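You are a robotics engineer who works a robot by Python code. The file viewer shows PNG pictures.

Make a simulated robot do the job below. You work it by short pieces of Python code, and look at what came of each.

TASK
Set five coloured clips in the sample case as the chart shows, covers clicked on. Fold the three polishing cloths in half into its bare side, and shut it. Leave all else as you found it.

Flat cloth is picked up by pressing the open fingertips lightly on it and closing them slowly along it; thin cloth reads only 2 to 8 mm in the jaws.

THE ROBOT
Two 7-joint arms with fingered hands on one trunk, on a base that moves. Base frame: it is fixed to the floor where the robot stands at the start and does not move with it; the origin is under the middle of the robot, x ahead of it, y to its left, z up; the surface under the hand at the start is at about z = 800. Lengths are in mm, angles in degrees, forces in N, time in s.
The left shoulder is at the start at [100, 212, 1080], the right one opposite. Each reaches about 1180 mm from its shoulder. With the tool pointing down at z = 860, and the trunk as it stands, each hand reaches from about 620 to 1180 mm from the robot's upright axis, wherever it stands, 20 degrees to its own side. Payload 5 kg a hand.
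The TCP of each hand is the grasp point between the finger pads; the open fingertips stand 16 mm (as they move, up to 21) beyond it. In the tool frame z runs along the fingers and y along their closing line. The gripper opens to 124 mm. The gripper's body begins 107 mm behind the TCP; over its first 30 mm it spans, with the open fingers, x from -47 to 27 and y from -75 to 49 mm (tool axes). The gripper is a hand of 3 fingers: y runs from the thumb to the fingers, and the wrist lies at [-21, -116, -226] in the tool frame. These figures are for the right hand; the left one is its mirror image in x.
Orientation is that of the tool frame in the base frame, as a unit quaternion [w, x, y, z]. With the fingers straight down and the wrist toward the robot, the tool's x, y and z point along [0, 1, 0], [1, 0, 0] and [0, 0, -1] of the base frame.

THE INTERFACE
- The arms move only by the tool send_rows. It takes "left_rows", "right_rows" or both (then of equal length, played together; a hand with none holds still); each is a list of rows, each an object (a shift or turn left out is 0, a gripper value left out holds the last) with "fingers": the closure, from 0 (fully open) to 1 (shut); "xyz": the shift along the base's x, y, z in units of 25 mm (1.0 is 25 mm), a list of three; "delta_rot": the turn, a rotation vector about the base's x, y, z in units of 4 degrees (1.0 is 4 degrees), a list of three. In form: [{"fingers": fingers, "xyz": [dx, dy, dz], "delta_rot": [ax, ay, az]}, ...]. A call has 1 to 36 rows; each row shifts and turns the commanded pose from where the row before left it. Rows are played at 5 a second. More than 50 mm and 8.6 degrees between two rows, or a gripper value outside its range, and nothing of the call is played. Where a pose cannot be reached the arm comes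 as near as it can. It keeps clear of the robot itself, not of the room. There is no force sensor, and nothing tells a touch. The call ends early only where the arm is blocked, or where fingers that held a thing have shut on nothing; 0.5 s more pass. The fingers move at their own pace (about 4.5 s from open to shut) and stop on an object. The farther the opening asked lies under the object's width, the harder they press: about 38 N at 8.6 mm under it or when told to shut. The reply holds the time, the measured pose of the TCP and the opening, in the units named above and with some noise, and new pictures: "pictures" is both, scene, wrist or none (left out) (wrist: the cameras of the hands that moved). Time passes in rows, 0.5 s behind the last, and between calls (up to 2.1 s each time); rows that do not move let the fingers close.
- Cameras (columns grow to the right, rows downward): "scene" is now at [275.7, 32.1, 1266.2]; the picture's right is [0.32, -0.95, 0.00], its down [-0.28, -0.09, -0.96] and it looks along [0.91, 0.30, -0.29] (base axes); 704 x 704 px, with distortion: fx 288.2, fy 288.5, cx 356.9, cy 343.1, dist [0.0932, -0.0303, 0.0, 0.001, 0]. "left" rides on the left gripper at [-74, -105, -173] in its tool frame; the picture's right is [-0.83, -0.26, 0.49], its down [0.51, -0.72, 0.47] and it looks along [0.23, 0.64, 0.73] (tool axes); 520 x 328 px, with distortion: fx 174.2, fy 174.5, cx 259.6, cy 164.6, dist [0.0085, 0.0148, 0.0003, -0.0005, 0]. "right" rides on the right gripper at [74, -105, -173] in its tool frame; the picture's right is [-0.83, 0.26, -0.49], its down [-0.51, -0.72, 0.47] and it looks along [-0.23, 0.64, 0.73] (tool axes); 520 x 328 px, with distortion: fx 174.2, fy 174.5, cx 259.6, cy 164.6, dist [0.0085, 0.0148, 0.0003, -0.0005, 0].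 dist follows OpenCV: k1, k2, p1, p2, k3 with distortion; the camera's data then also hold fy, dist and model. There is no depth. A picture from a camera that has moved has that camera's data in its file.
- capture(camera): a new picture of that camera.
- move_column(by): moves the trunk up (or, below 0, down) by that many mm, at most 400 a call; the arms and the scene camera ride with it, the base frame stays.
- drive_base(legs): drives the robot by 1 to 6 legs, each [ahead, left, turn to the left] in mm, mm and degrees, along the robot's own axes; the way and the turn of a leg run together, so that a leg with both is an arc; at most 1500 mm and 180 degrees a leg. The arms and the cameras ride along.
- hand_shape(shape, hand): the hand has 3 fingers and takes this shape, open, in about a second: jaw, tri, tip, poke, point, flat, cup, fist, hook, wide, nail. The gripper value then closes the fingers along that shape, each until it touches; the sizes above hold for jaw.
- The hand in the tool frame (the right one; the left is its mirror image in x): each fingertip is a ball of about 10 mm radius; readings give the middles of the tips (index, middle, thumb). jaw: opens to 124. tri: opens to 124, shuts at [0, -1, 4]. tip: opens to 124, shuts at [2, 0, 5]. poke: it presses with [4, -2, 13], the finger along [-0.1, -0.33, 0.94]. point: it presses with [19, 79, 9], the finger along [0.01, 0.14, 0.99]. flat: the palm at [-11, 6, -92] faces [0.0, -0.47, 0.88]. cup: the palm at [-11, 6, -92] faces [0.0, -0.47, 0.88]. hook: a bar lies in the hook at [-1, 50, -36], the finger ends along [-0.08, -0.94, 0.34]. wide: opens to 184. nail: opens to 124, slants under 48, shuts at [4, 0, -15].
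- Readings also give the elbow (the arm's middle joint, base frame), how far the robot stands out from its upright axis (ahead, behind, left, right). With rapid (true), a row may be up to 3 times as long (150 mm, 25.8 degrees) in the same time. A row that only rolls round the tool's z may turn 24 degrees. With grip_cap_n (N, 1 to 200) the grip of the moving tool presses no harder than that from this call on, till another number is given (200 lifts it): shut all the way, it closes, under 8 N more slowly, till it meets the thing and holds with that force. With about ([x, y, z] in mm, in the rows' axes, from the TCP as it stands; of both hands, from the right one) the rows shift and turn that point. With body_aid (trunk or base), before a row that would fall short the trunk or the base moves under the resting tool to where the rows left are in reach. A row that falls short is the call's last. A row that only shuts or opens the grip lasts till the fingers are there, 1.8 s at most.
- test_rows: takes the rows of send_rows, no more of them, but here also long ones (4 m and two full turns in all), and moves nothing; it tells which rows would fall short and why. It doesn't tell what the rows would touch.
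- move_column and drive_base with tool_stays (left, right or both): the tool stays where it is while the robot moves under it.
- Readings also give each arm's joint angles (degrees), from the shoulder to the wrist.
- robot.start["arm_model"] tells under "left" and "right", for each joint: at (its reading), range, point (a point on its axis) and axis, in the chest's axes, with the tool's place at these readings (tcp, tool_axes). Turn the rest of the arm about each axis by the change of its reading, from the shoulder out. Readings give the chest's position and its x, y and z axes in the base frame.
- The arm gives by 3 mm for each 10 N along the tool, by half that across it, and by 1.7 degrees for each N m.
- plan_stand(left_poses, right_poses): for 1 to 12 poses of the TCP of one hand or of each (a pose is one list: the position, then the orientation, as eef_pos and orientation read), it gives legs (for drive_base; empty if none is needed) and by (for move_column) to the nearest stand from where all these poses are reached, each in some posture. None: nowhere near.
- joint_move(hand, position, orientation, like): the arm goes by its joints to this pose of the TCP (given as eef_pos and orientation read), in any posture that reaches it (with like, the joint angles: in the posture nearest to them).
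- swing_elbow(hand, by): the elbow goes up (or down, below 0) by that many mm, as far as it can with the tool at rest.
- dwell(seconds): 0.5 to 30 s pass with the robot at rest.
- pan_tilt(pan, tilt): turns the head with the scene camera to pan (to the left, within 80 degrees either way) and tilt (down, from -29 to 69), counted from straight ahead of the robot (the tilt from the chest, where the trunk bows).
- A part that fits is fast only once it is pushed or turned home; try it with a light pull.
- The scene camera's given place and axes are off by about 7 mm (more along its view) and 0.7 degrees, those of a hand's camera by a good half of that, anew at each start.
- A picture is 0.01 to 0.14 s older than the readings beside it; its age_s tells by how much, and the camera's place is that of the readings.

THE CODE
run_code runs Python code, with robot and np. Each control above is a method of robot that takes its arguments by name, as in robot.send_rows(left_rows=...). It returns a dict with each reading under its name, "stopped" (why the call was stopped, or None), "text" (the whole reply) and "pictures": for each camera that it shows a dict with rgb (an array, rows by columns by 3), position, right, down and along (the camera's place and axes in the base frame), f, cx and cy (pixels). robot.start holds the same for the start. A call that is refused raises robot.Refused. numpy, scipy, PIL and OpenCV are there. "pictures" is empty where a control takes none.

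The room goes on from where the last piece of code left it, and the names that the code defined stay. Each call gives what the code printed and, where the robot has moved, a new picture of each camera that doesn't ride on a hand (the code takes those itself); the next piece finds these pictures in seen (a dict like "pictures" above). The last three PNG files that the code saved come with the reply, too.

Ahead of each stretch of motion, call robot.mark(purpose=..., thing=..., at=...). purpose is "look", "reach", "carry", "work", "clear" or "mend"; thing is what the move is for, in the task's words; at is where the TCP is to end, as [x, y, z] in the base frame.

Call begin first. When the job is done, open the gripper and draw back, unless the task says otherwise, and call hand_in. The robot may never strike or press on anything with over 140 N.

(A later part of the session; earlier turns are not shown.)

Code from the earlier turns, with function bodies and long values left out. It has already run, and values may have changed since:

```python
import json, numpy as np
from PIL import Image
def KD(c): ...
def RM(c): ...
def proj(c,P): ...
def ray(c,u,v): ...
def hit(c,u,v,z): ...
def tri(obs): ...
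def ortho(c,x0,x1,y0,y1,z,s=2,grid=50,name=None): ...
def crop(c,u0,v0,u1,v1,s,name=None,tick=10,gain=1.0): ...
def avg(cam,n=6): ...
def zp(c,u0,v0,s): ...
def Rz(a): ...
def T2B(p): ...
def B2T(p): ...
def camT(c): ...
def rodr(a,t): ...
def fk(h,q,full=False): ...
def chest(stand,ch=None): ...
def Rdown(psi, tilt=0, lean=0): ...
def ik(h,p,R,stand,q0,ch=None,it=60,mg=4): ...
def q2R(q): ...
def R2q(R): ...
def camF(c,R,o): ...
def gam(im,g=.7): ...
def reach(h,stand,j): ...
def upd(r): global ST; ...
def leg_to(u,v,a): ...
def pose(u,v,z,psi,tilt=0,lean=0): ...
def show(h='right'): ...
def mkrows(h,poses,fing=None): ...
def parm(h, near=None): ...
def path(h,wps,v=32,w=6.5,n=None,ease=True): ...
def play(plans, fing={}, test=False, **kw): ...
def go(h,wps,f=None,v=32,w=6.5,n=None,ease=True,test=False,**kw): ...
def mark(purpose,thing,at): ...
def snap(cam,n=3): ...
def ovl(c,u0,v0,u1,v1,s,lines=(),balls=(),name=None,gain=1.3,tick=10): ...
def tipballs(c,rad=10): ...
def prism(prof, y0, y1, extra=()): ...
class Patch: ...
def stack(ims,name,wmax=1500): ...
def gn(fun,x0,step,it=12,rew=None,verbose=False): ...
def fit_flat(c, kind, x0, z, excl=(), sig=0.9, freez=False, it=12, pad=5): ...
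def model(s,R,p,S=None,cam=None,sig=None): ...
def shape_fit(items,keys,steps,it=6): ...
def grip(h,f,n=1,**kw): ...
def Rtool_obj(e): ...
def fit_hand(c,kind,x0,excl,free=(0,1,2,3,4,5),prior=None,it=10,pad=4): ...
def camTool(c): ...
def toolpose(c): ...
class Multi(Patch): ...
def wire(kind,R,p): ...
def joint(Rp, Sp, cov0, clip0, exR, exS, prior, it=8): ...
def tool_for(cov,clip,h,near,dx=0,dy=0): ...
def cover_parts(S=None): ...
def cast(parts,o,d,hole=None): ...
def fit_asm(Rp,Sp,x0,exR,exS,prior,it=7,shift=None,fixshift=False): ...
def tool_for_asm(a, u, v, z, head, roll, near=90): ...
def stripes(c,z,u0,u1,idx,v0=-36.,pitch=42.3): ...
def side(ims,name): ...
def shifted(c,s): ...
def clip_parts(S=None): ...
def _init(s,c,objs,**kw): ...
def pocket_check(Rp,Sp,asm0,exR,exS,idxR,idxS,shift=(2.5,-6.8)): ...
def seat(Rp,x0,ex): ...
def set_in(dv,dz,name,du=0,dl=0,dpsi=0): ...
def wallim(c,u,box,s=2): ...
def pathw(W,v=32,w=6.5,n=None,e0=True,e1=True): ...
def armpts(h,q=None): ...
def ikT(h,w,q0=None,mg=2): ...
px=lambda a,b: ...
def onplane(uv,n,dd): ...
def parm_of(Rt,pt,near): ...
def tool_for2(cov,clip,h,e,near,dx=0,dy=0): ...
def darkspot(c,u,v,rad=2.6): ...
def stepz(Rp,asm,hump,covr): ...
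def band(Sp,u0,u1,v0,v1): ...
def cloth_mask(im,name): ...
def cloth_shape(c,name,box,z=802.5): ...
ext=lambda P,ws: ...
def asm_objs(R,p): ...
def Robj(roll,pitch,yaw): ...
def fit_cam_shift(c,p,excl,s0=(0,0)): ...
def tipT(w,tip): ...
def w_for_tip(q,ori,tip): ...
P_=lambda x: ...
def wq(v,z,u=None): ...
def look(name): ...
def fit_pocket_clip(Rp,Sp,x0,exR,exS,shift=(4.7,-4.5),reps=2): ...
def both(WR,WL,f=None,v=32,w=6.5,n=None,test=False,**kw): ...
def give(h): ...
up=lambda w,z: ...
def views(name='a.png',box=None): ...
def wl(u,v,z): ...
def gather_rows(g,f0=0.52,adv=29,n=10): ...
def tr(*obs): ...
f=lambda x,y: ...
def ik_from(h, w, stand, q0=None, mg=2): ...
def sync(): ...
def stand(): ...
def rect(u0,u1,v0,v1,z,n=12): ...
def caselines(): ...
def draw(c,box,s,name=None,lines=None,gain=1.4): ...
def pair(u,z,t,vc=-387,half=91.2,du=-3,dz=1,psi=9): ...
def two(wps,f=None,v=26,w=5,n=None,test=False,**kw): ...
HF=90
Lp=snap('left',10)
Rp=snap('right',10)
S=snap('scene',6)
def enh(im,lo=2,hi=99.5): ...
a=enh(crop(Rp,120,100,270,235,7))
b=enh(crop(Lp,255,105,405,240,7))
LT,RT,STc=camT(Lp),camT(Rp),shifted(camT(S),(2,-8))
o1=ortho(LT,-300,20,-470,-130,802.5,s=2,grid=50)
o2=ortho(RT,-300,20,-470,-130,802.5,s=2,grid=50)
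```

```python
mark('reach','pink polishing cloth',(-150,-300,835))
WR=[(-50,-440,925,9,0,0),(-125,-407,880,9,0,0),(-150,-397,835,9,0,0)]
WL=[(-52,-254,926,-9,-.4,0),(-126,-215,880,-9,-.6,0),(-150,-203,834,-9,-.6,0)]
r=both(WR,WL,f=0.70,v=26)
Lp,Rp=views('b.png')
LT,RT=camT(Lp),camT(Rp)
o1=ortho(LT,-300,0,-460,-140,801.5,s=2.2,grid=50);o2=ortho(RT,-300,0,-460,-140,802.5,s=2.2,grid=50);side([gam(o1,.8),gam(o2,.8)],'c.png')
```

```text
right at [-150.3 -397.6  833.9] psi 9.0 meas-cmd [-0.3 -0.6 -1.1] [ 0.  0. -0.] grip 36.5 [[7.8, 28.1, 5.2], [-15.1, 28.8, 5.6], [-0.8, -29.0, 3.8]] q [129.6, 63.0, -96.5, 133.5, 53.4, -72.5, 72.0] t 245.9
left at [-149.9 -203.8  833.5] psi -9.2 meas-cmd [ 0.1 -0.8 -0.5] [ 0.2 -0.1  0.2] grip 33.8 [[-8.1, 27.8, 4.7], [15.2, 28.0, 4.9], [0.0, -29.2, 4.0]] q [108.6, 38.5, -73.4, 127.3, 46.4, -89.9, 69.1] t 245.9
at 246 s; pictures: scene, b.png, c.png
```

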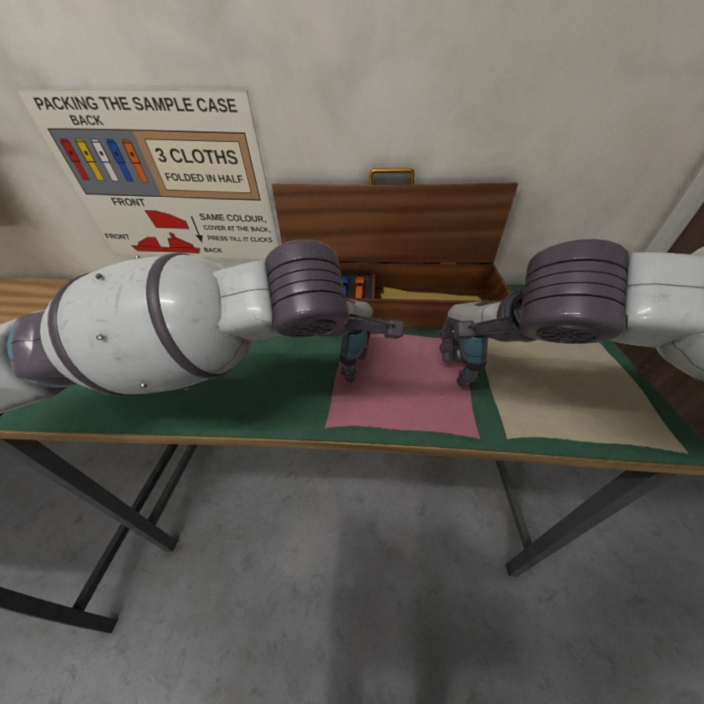

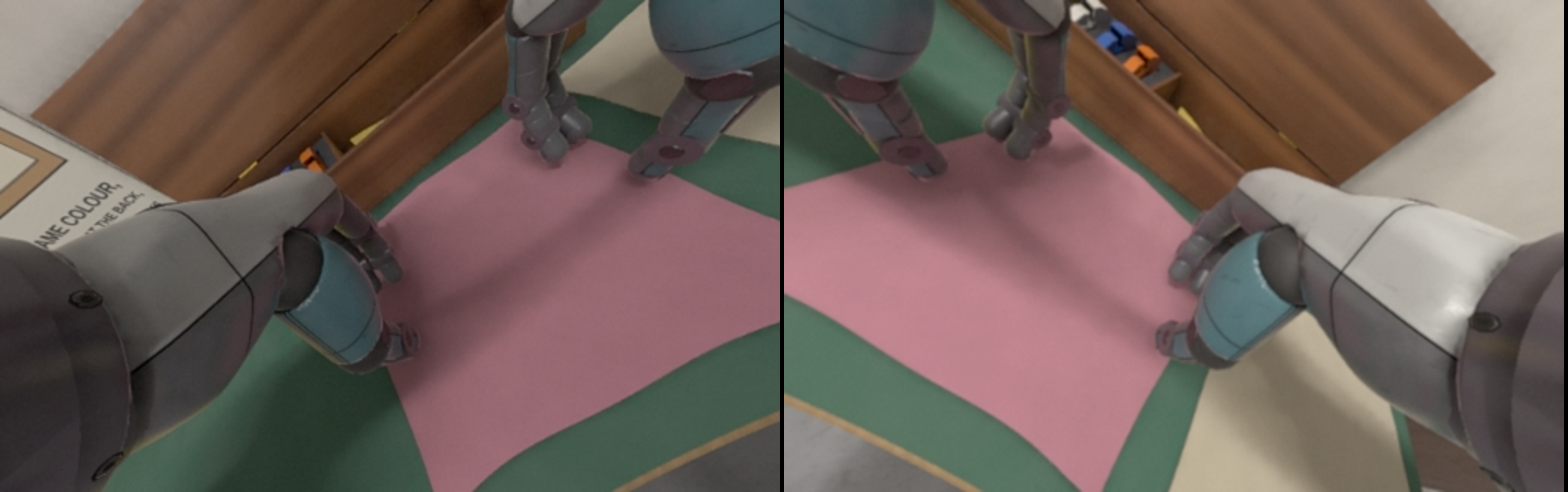

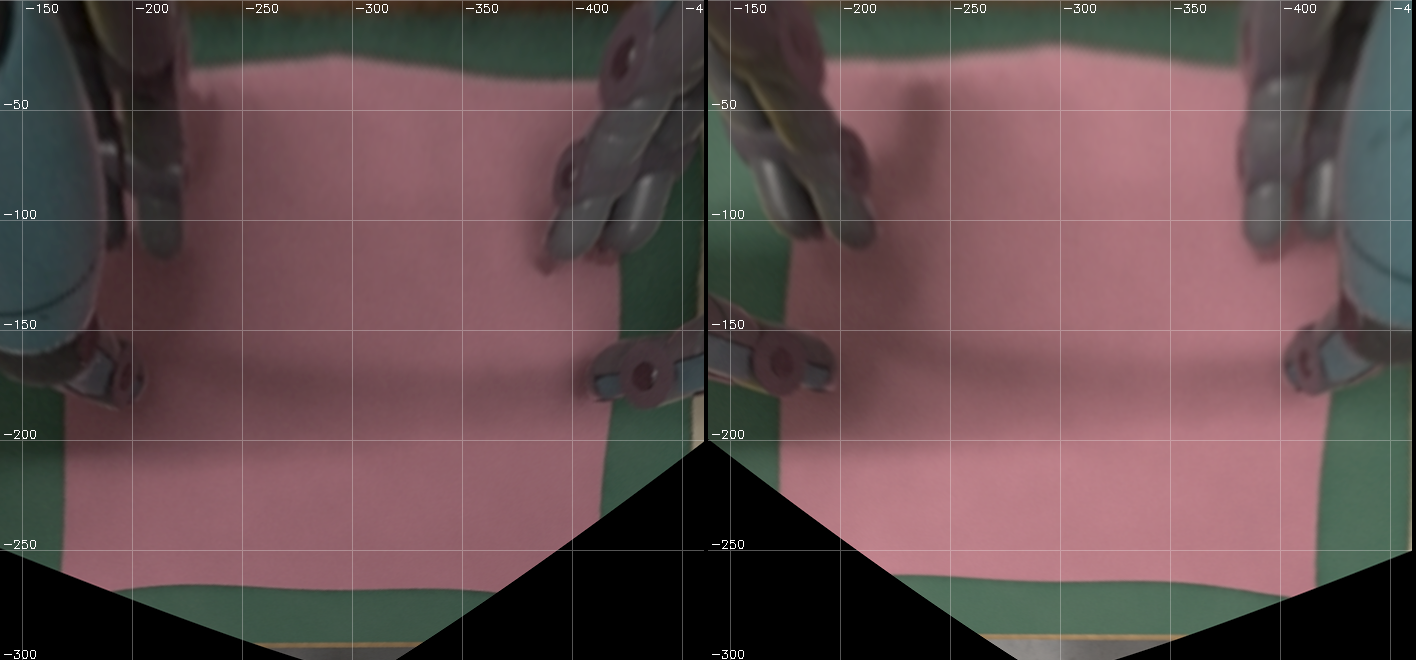

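```python
mark('reach','pink polishing cloth',(-150,-300,812))
r=both([(-150.5,-393,823,9,0,0),(-150.5,-393,812.8,9,0,0)],[(-149.3,-204,822,-9,-.6,0),(-149.3,-204,812,-9,-.6,0)],v=8)
print(give('right'),give('left'))
Lp0,Rp0=views('b.png')
```

```text
right at [-150.8 -393.3  816.9] psi 9.0 meas-cmd [-0.3 -0.3  4.1] [-0.2 -0.  -0. ] grip 36.9 [[7.8, 28.1, 5.2], [-15.1, 28.8, 5.6], [-0.8, -29.0, 3.8]] q [129.0, 62.2, -98.5, 133.3, 51.0, -71.3, 73.6] t 247.4
left at [-149.7 -205.2  816. ] psi -9.2 meas-cmd [-0.4 -1.2  4. ] [ 0.5 -0.1  0.2] grip 36.1 [[-8.1, 27.8, 4.7], [15.2, 28.0, 4.9], [0.0, -29.2, 4.0]] q [107.7, 38.5, -74.8, 126.7, 45.0, -88.6, 69.4] t 247.4
[-0.26684615 -0.31752834  4.1       ] [-0.41633888 -1.18622729  4.        ]
at 247 s; pictures: scene, b.png
```

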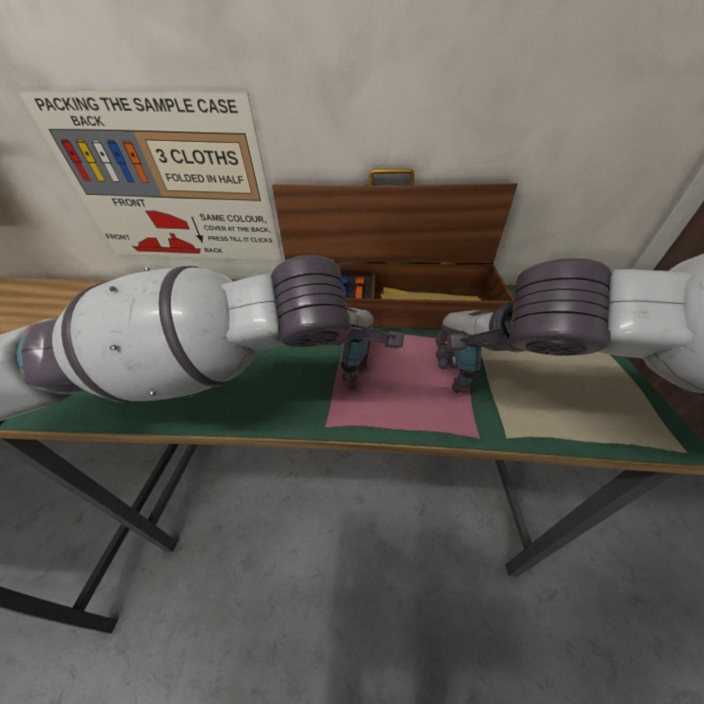

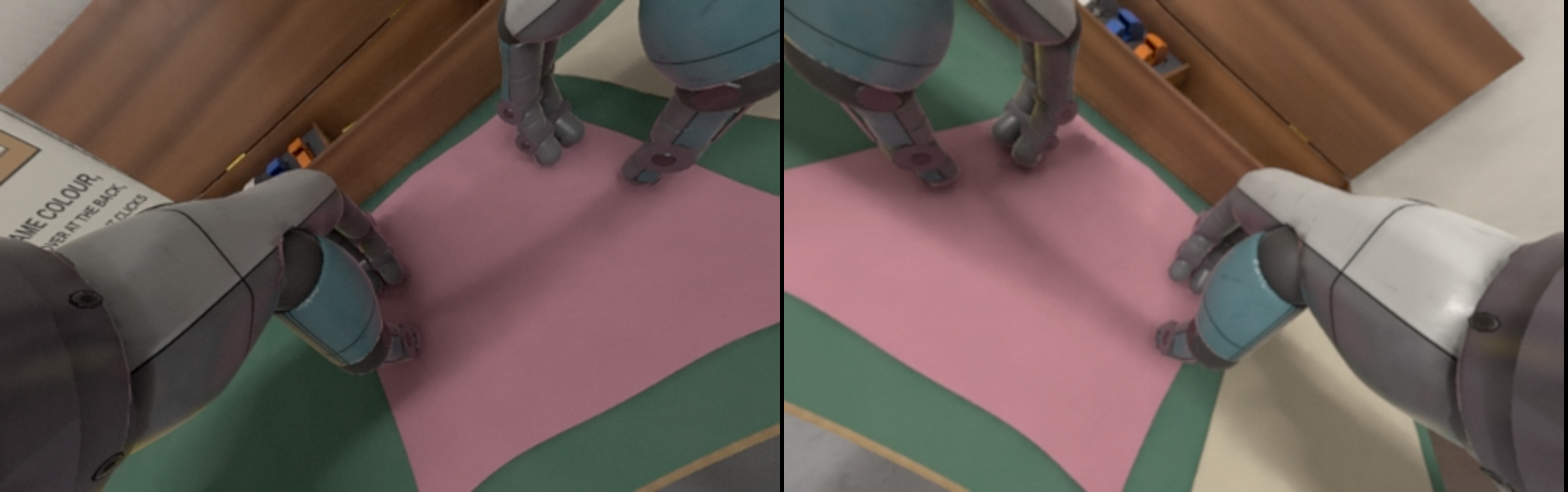

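```python
mark('work','pink polishing cloth',(-150,-300,812))
fs=[{'fingers':x} for x in(0.74,0.78,0.82,0.86,0.90,1.0)]
r=upd(robot.send_rows(left_rows=fs,right_rows=fs,grip_cap_n=25));show('left');show('right')
Lp,Rp=views('b.png')
LT,RT=camT(Lp),camT(Rp)
o1=ortho(LT,-300,0,-460,-140,801.5,s=2.2,grid=50);o2=ortho(RT,-300,0,-460,-140,802.5,s=2.2,grid=50);side([gam(o1,.8),gam(o2,.8)],'c.png')
a=crop(Lp,330,75,430,165,7,gain=1.6);b=crop(Rp,95,80,195,170,7,gain=1.6)
side([b,a],'a.png')
```

```text
left at [-149.7 -204.8  814.1] psi -9.0 meas-cmd [-0.4 -0.8  2.1] [-0.1  0.1  0. ] grip 0.4 [[-8.9, 11.9, 2.6], [15.9, 7.4, 3.7], [0.0, 0.6, 1.7]] q [107.4, 38.6, -75.0, 127.1, 44.1, -88.5, 69.6] t 250.7
right at [-150.7 -392.9  815.4] psi 9.1 meas-cmd [-0.2  0.1  2.6] [-0.2  0.1 -0.1] grip 4.9 [[8.2, 10.2, 3.4], [-14.5, 6.2, 2.1], [-1.0, -1.3, -0.7]] q [128.9, 62.3, -98.6, 133.4, 50.8, -71.2, 73.7] t 250.7
at 251 s; pictures: scene, b.png, c.png, a.png
```

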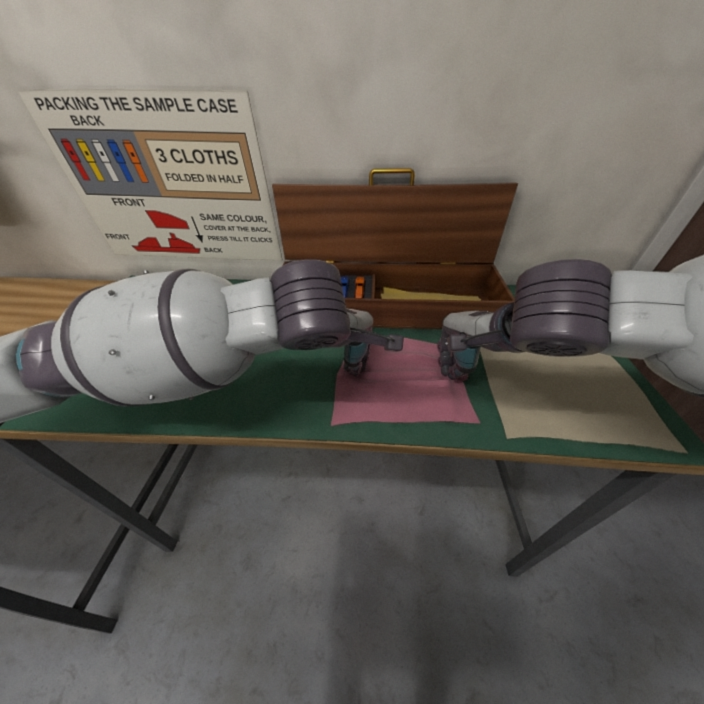

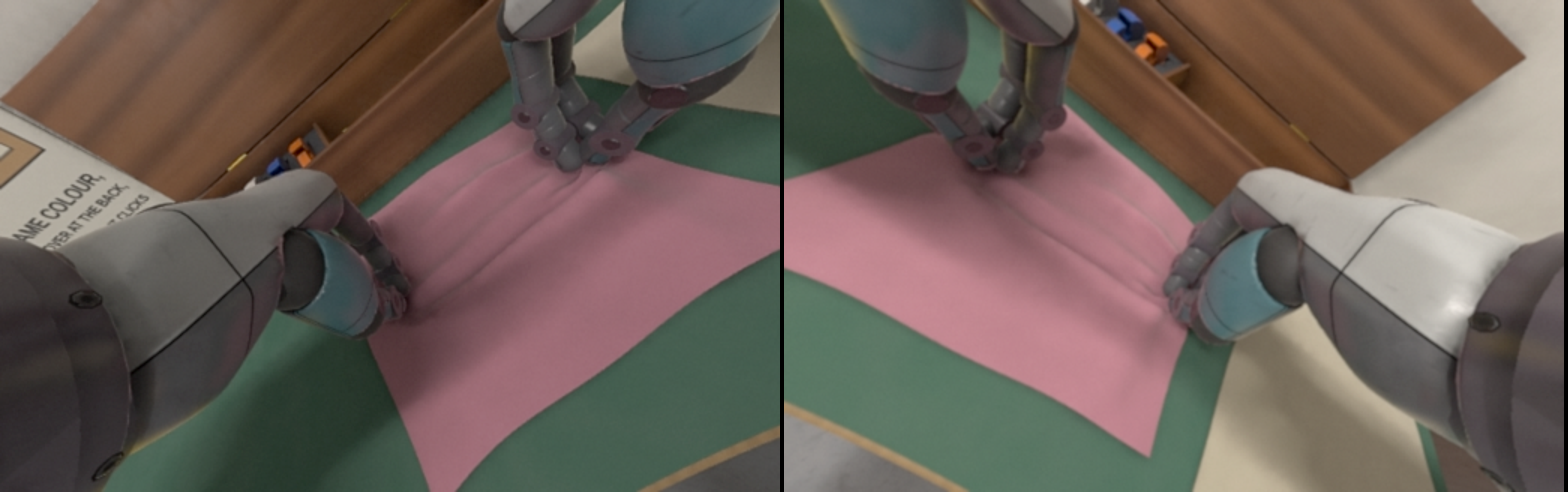

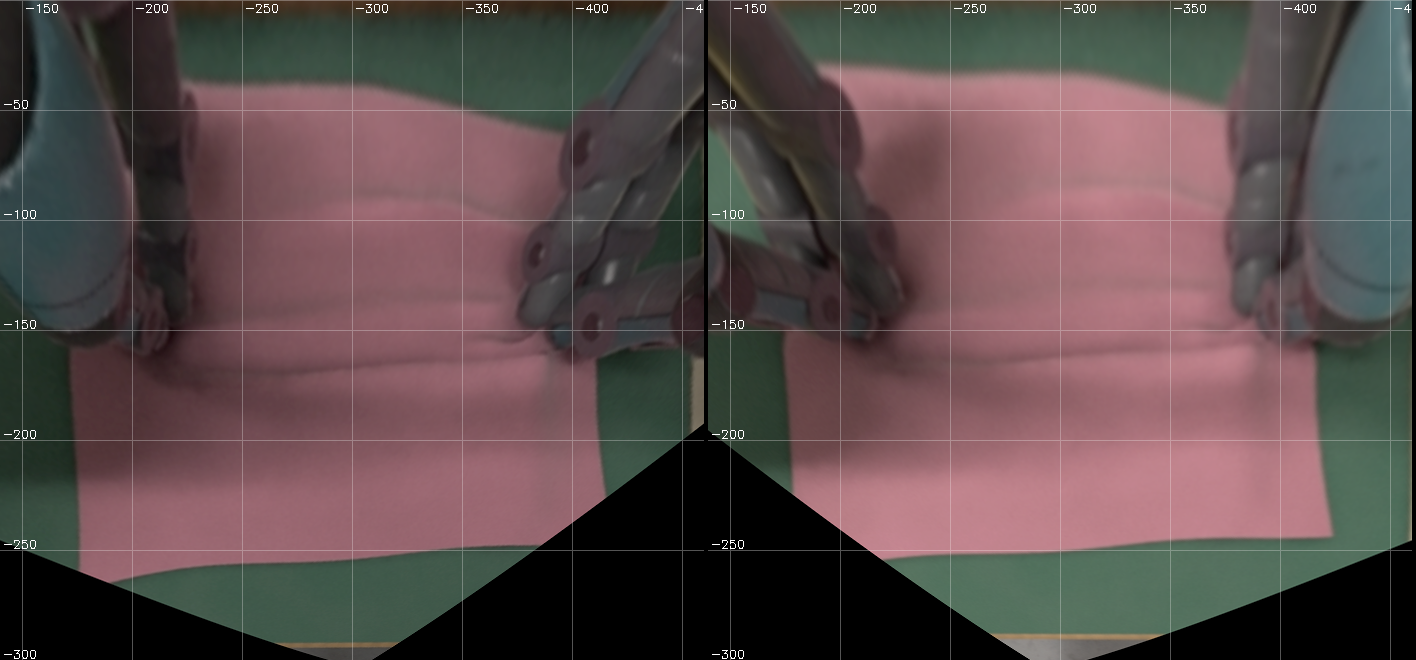

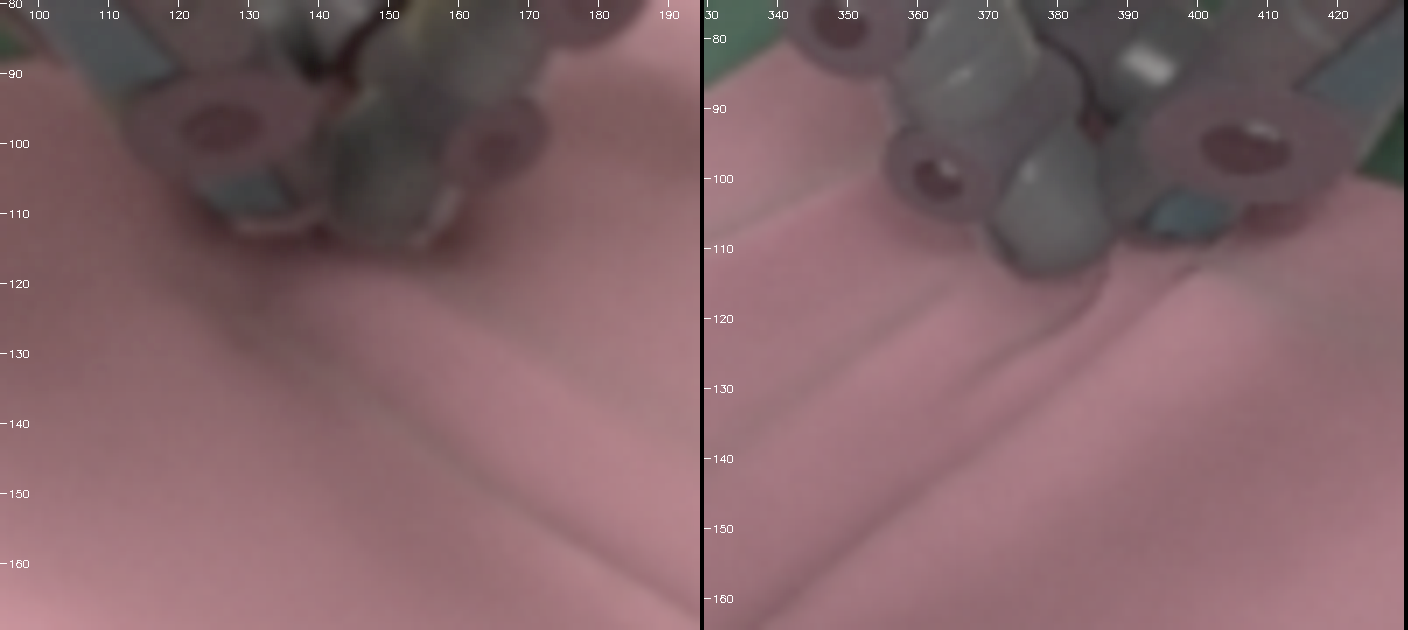

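```python
mark('mend','pink polishing cloth',(-149,-204,826))
PR=np.array([(-150.5,-393,z,9,0,0) for z in(817,822,827,831,833,833,833)]);PL=np.array([(-149.3,-203,z,-9,-.6,0) for z in(818,824,826,826,826,826,826)])
r=play({'right':PR,'left':PL},{'right':1.0,'left':[1,1,.52,.52,.52,.52,.52]})
Lp,Rp=views('b.png')
LT,RT=camT(Lp),camT(Rp)
o1=ortho(LT,-300,0,-460,-140,801.5,s=2.2,grid=50);o2=ortho(RT,-300,0,-460,-140,802.5,s=2.2,grid=50);side([gam(o1,.8),gam(o2,.8)],'c.png')
```

```text
right at [-151.1 -394.1  832.4] psi 9.0 meas-cmd [-0.6 -1.1 -0.6] [ 0.  0. -0.] grip 0.4 [[11.2, 10.5, 4.9], [-15.0, 5.5, 2.7], [0.0, -1.1, -0.5]] q [130.0, 62.5, -97.2, 133.6, 53.2, -72.4, 72.6] t 252.9
left at [-149.  -204.1  825.8] psi -9.0 meas-cmd [ 0.3 -1.1 -0.2] [-0. -0.  0.] grip 56.6 [[-9.0, 39.9, 4.6], [15.2, 38.7, 4.6], [-0.6, -40.7, 4.6]] q [108.2, 38.6, -74.1, 127.2, 45.3, -89.3, 69.3] t 252.9
at 253 s; pictures: scene, b.png, c.png
```

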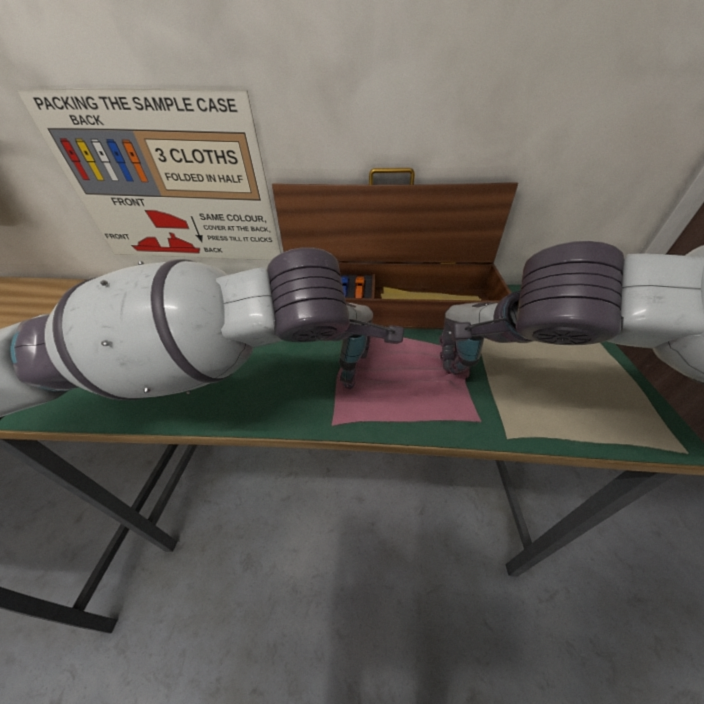

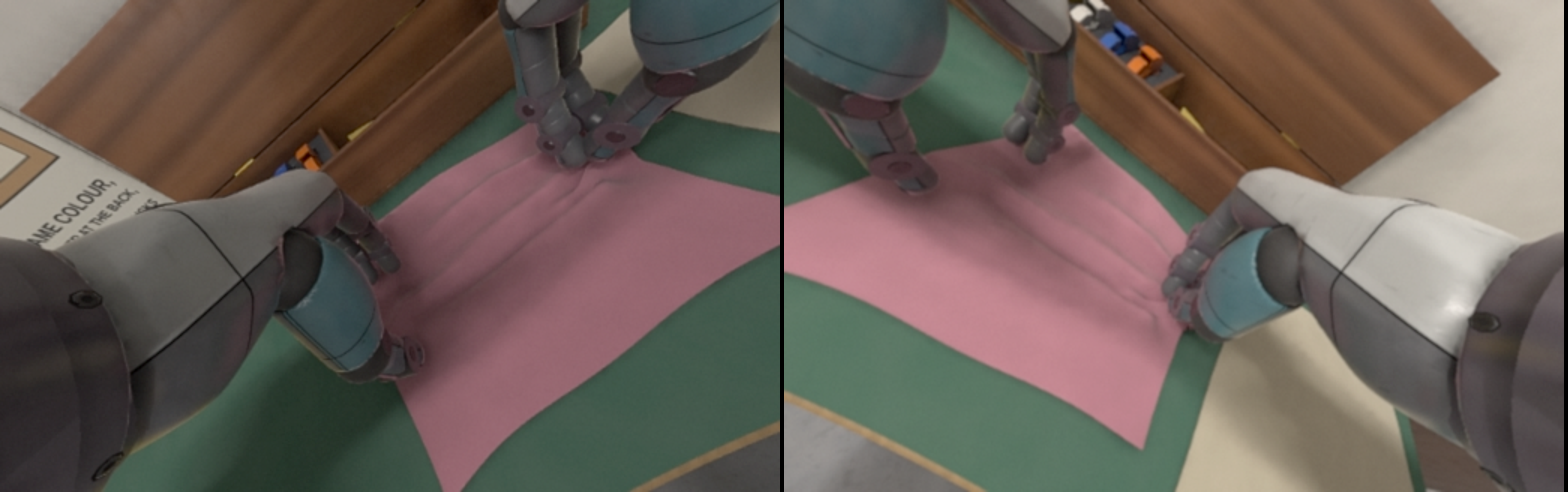

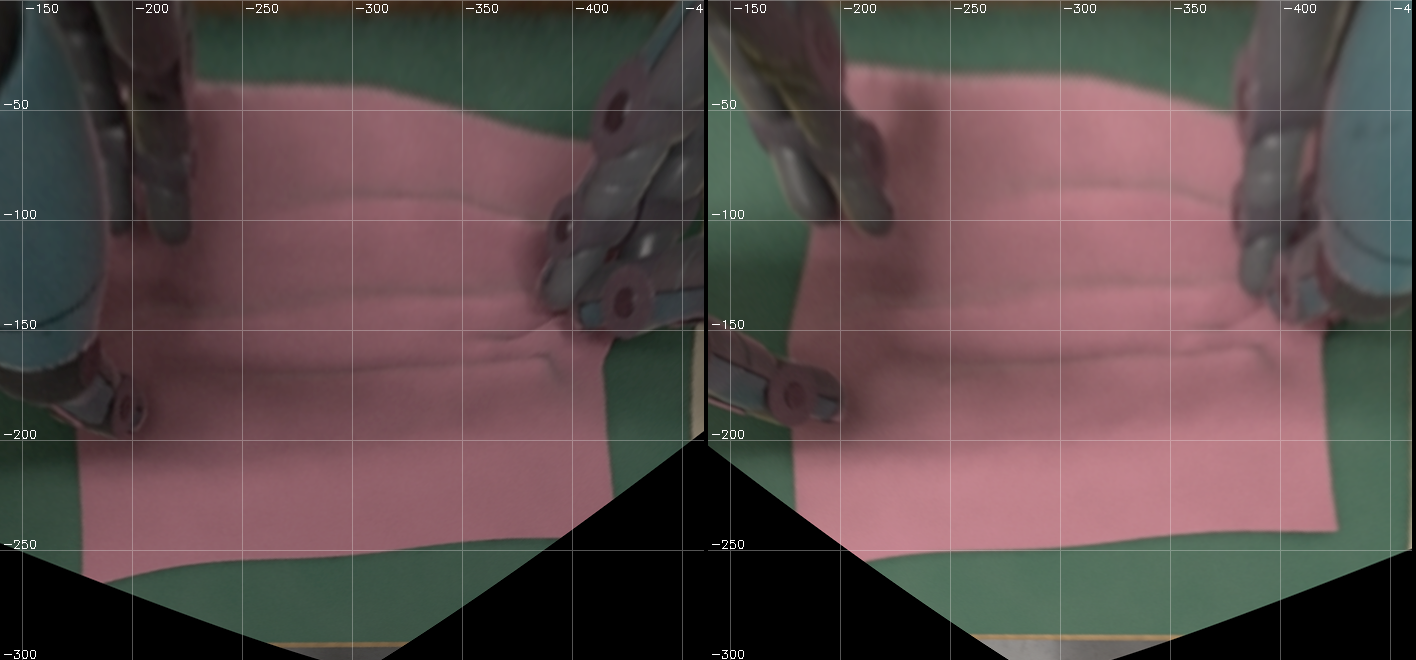

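```python
Lp=snap('left',8);Rp=snap('right',8);S=snap('scene',6)
a=enh(crop(Lp,340,70,440,160,7));b=enh(crop(Rp,215,160,315,250,7))
side([a,b],'a.png')
crop(S,420,340,500,400,14,'b.png',gain=1.6)
```

```text
at 253 s; pictures: a.png, b.png
```

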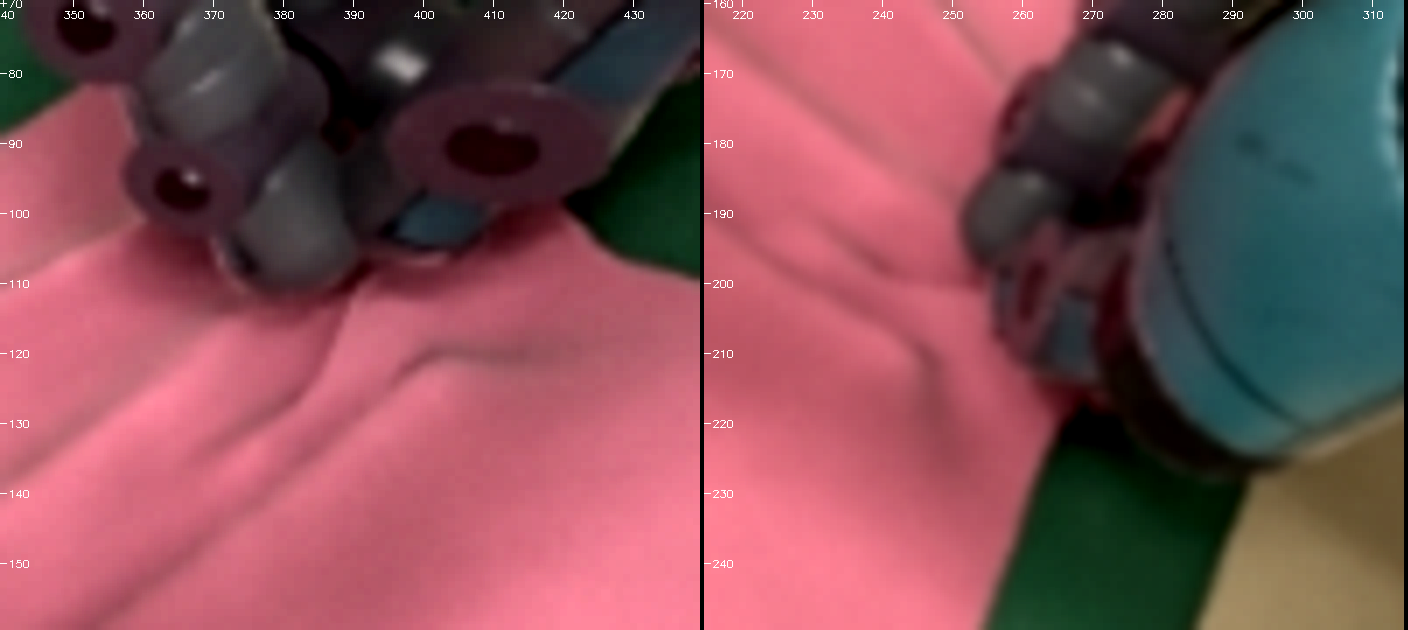

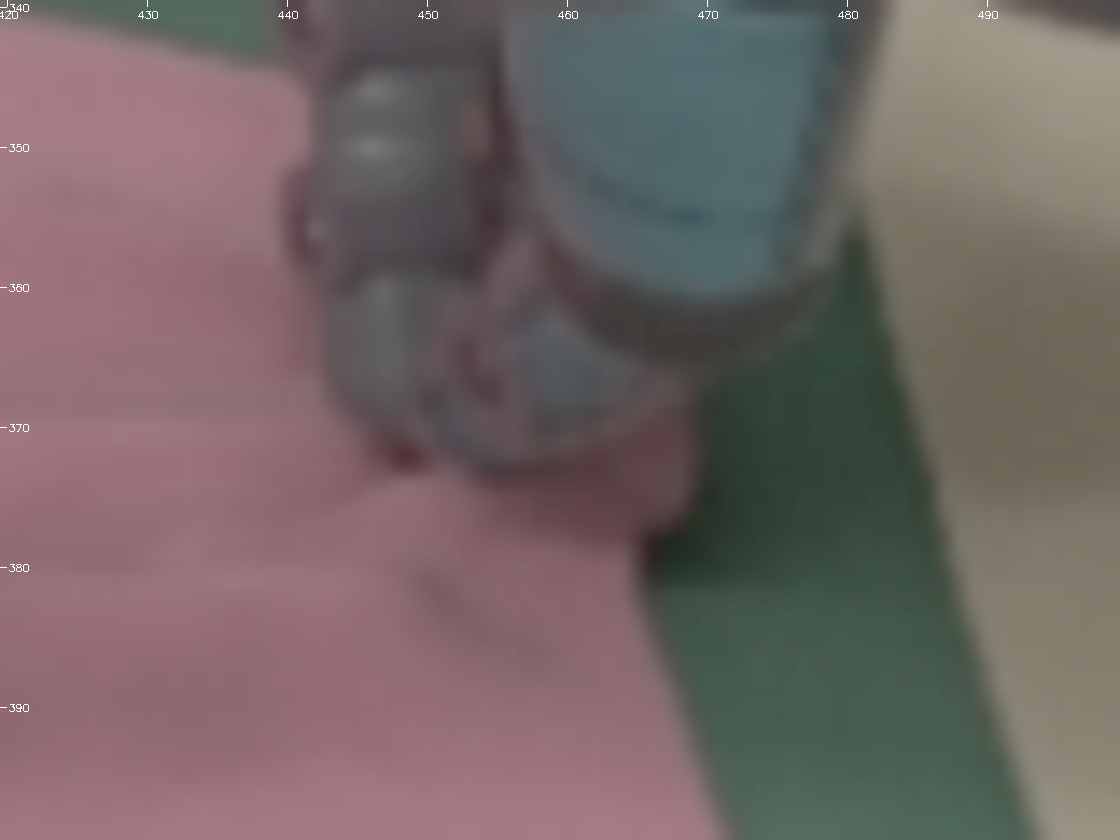

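```python
mark('mend','pink polishing cloth',(-149,-205,812))
r=go('left',[(-149,-205,819,-9,-.4,0),(-149,-205,812.5,-9,-.4,0)],v=7);print(give('left'))
r=upd(robot.send_rows(left_rows=[{'fingers':x} for x in(0.55,0.58,0.61,0.64,0.67)]));show('left')
def look2(box=(-300,0,-460,-140)):
    global Lp,Rp,LT,RT
    Lp,Rp=views('b.png');LT,RT=camT(Lp),camT(Rp)
    o1=ortho(LT,*box,801.5,s=2.2,grid=50);o2=ortho(RT,*box,802.5,s=2.2,grid=50);side([enh(o1),enh(o2)],'c.png')
look2()
```

```text
STOPPED: stopped in row 3 (right hand): the held thing left the tool; the commanded pose is now the measured one
t: 254.7
left_eef_pos: [613.3, 234.0, 816.0]
left_orientation: [0.001, 0.691, 0.723, 0.001]
left_grip_width: 59.7
left_shape: jaw
left_fingertips: [[-8.6, 39.4, 4.0], [15.2, 38.7, 4.6], [-0.1, -40.9, 4.1]]
left_joint angles: [107.4, 38.2, -74.3, 126.6, 44.7, -89.1, 69.2]
left_elbow: [313.8, 645.9, 958.0]
right_eef_pos: [647.7, 49.1, 832.0]
right_orientation: [0.0, 0.569, 0.822, 0.0]
right_grip_width: 0.0
right_shape: jaw
right_fingertips: [[15.5, -0.6, 2.8], [-14.0, 3.5, 3.8], [-0.2, -3.0, 0.7]]
right_joint angles: [129.9, 62.5, -97.1, 133.6, 53.2, -72.4, 72.6]
right_elbow: [484.1, -449.0, 1090.0]
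left joints allow a turn about the tool's z of: [240.0, -90.0]
trunk travel left (down, up): [-268.0, 296.0]
robot x, y, heading: [-19.4, 56.7, 15.3]
stands out: [740.0, 300.0, 560.0, 700.0]
chest position: [60.6, 77.6, 1091.1]
chest axes: [[0.7753, 0.2126, -0.5948], [-0.2644, 0.9644, 0.0], [0.5737, 0.1572, 0.8039]]
head pan, tilt: [0.0, 42.0]
stopped in row 3 (right hand): the held thing left the tool; the commanded pose is now the measured one
left at [-147.6 -206.   816. ] psi -9.0 meas-cmd [0. 0. 0.] [0. 0. 0.] grip 59.7 [[-8.6, 39.4, 4.0], [15.2, 38.7, 4.6], [-0.1, -40.9, 4.1]] q [107.4, 38.2, -74.3, 126.6, 44.7, -89.1, 69.2] t 254.7
[0. 0. 0.]
STOPPED: stopped in row 5 (left hand): the held thing left the tool; the commanded pose is now the measured one
left at [-148.1 -206.   815.9] psi -9.0 meas-cmd [-0.4 -0.  -0.1] [-0.1 -0.1 -0. ] grip 36.5 [[-7.8, 28.4, 4.8], [15.2, 29.6, 4.7], [0.1, -29.0, 3.6]] q [107.3, 38.3, -74.3, 126.7, 44.8, -89.0, 69.2] t 257.2
at 258 s; pictures: scene, b.png, c.png
```

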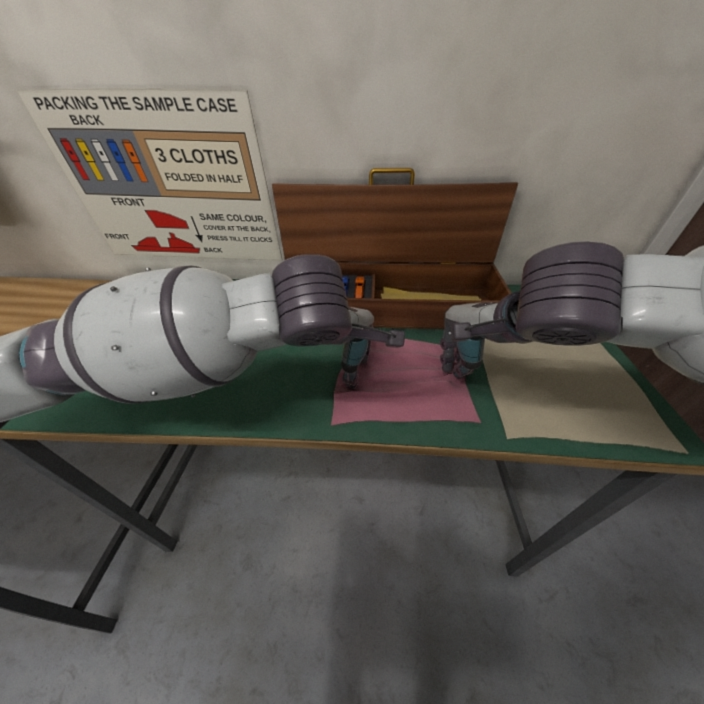

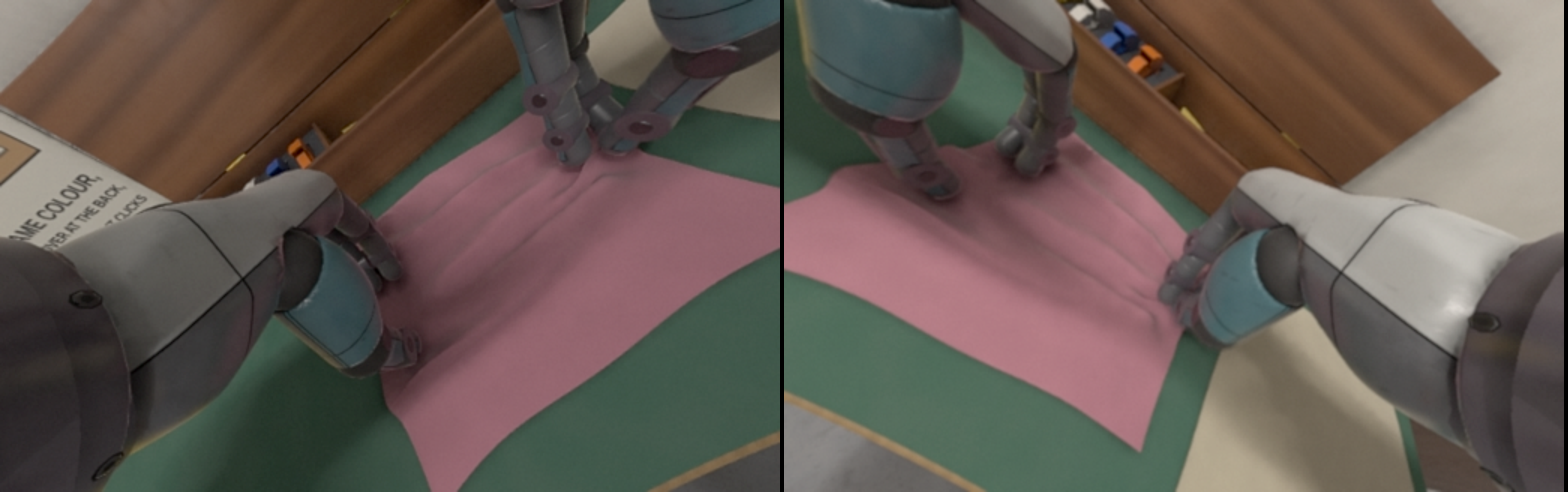

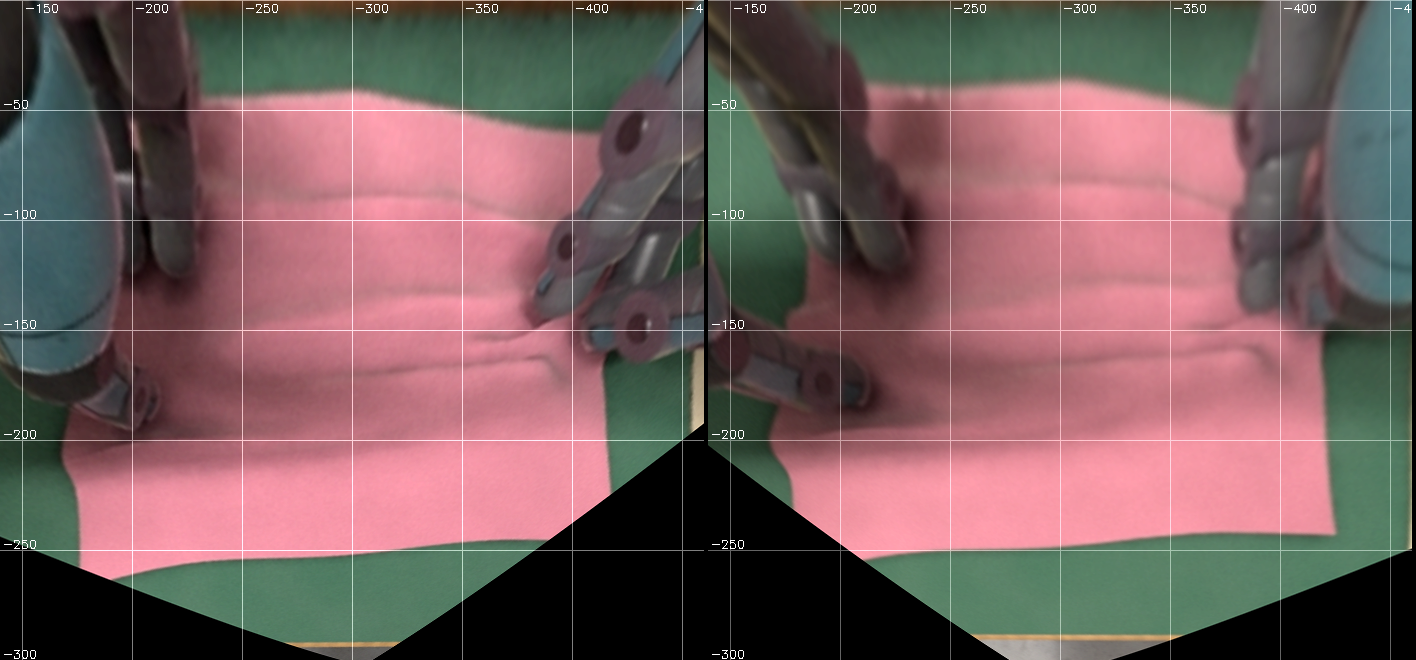

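```python
sync()
mark('mend','pink polishing cloth',(-150,-300,812))
PR=np.array([(-150,-392.5,z,9,0,0) for z in(834,835,835,835,833,826,819,814.5,812.8)])
PL=np.array([(u,-207,z,-9,-.7,0) for u,z in((-148,822),(-149,828),(-151,829),(-152,829),(-152,828),(-152,823),(-152,817.5),(-152,813.5),(-152,812))])
r=play({'right':PR,'left':PL},{'right':[.73]*9,'left':[.67,.55,.55,.55,.55,.55,.55,.55,.55]})
print(give('right'),give('left'))
look2()
```

```text
right at [-149.7 -392.   816.9] psi 9.0 meas-cmd [0.3 0.5 4.1] [-0.1 -0.1 -0. ] grip 33.8 [[9.6, 26.5, 5.2], [-16.1, 25.2, 4.2], [0.0, -27.7, 4.0]] q [128.0, 62.0, -97.4, 133.2, 51.0, -71.8, 73.2] t 260.0
left at [-152.6 -207.2  815.9] psi -9.0 meas-cmd [-0.6 -0.2  3.9] [ 0.4 -0.   0. ] grip 54.3 [[-8.4, 37.5, 5.3], [15.3, 37.1, 5.6], [0.8, -39.2, 3.7]] q [106.8, 38.1, -74.0, 127.2, 44.3, -89.6, 69.4] t 260.0
[0.31843093 0.49097219 4.1       ] [-0.57001429 -0.15257841  3.9       ]
at 260 s; pictures: scene, b.png, c.png
```

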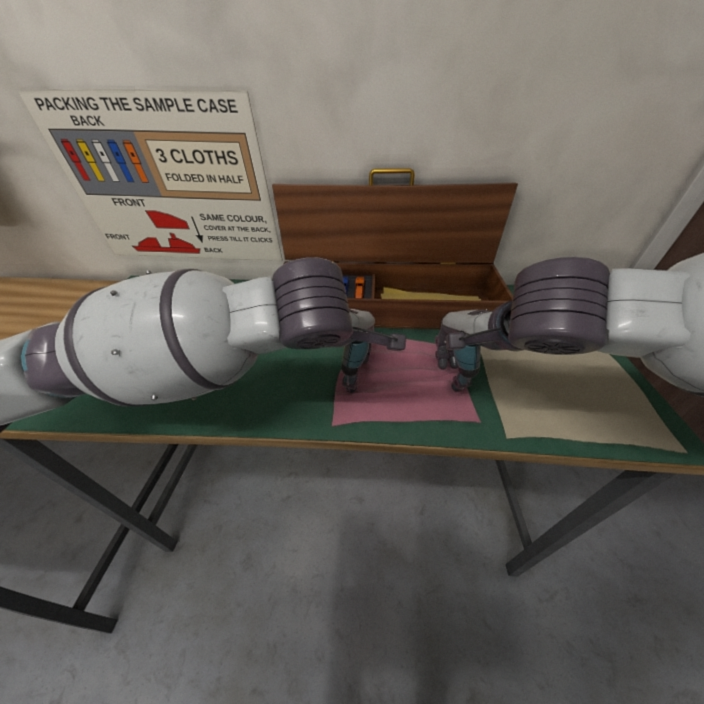

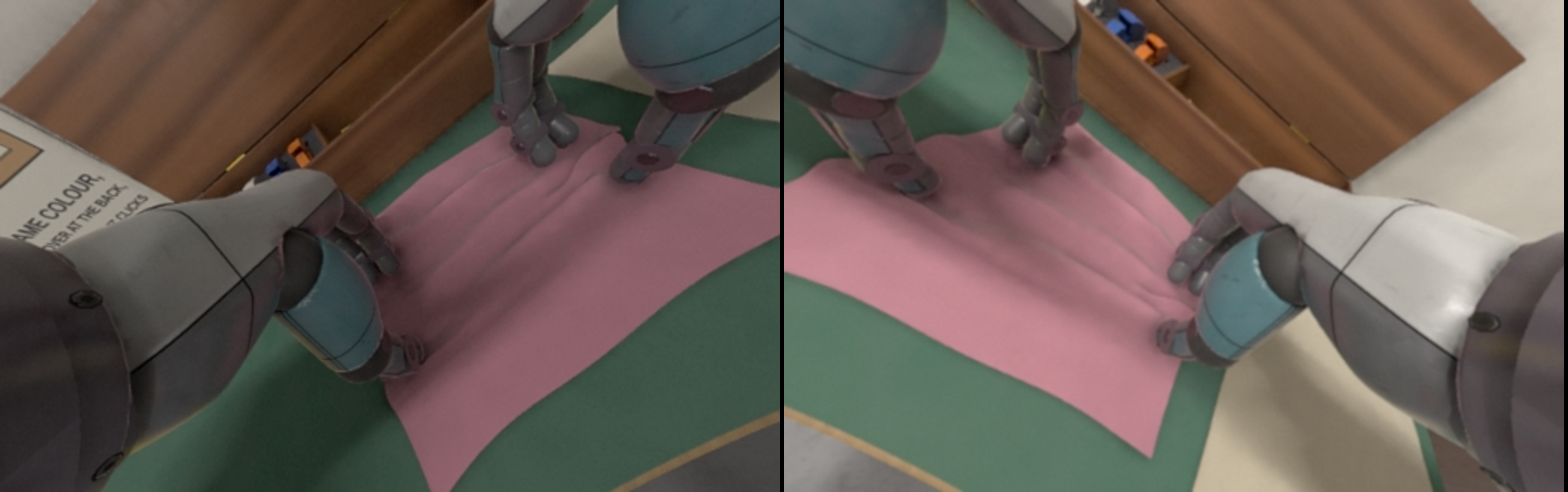

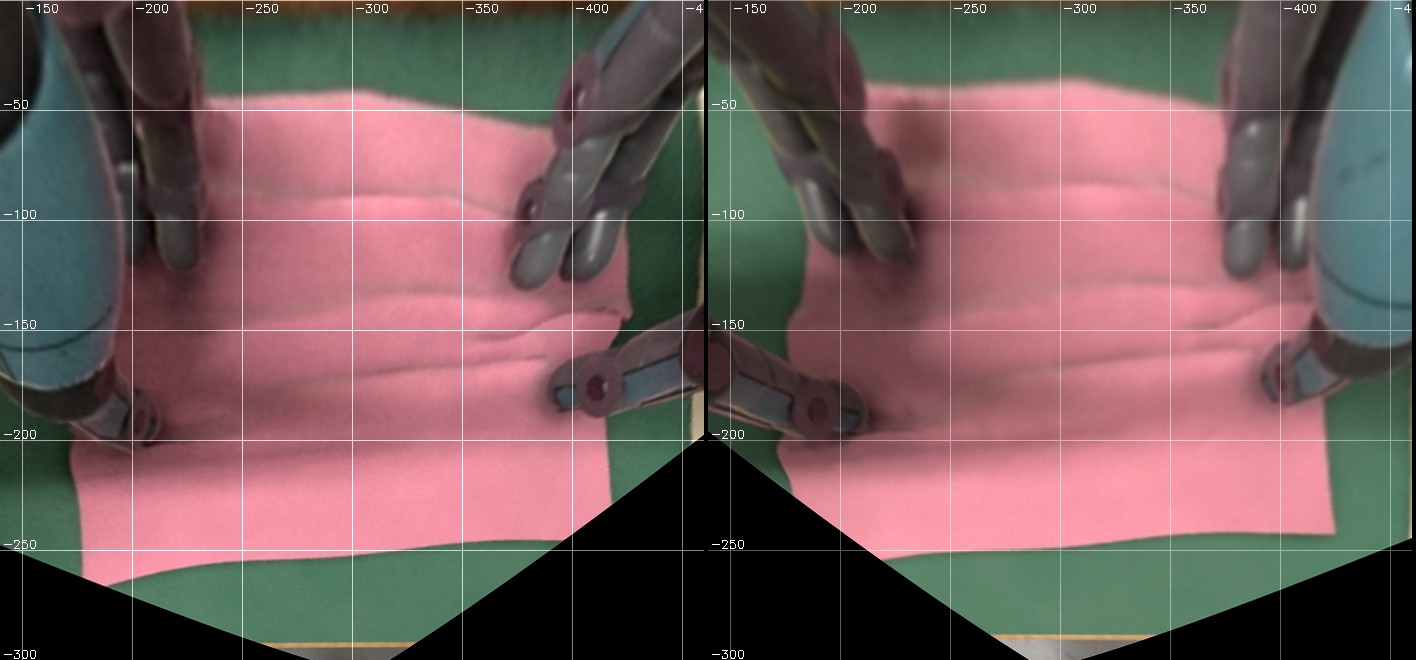

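```python
mark('work','pink polishing cloth',(-150,-300,812))
fl=[0.58,0.61,0.64,0.67,0.70,0.73];fr=[0.73,0.73,0.76,0.79,0.82,0.85]
r=upd(robot.send_rows(left_rows=[{'fingers':x} for x in fl],right_rows=[{'fingers':x} for x in fr],grip_cap_n=15));show('left');show('right')
look2()
```

```text
left at [-152.1 -207.4  814.7] psi -9.0 meas-cmd [-0.1 -0.4  2.7] [ 0.1 -0.   0. ] grip 29.6 [[-7.7, 21.6, 4.2], [16.1, 23.3, 3.7], [-0.7, -17.4, 1.8]] q [106.7, 38.2, -74.1, 127.3, 43.8, -89.4, 69.4] t 262.9
right at [-149.7 -391.9  816.4] psi 9.0 meas-cmd [0.3 0.6 3.6] [-0.2 -0.  -0. ] grip 19.8 [[9.3, 16.6, 3.6], [-16.0, 18.9, 4.5], [0.0, -17.9, 3.1]] q [128.0, 62.1, -97.4, 133.2, 50.8, -71.8, 73.3] t 262.9
at 263 s; pictures: scene, b.png, c.png
```

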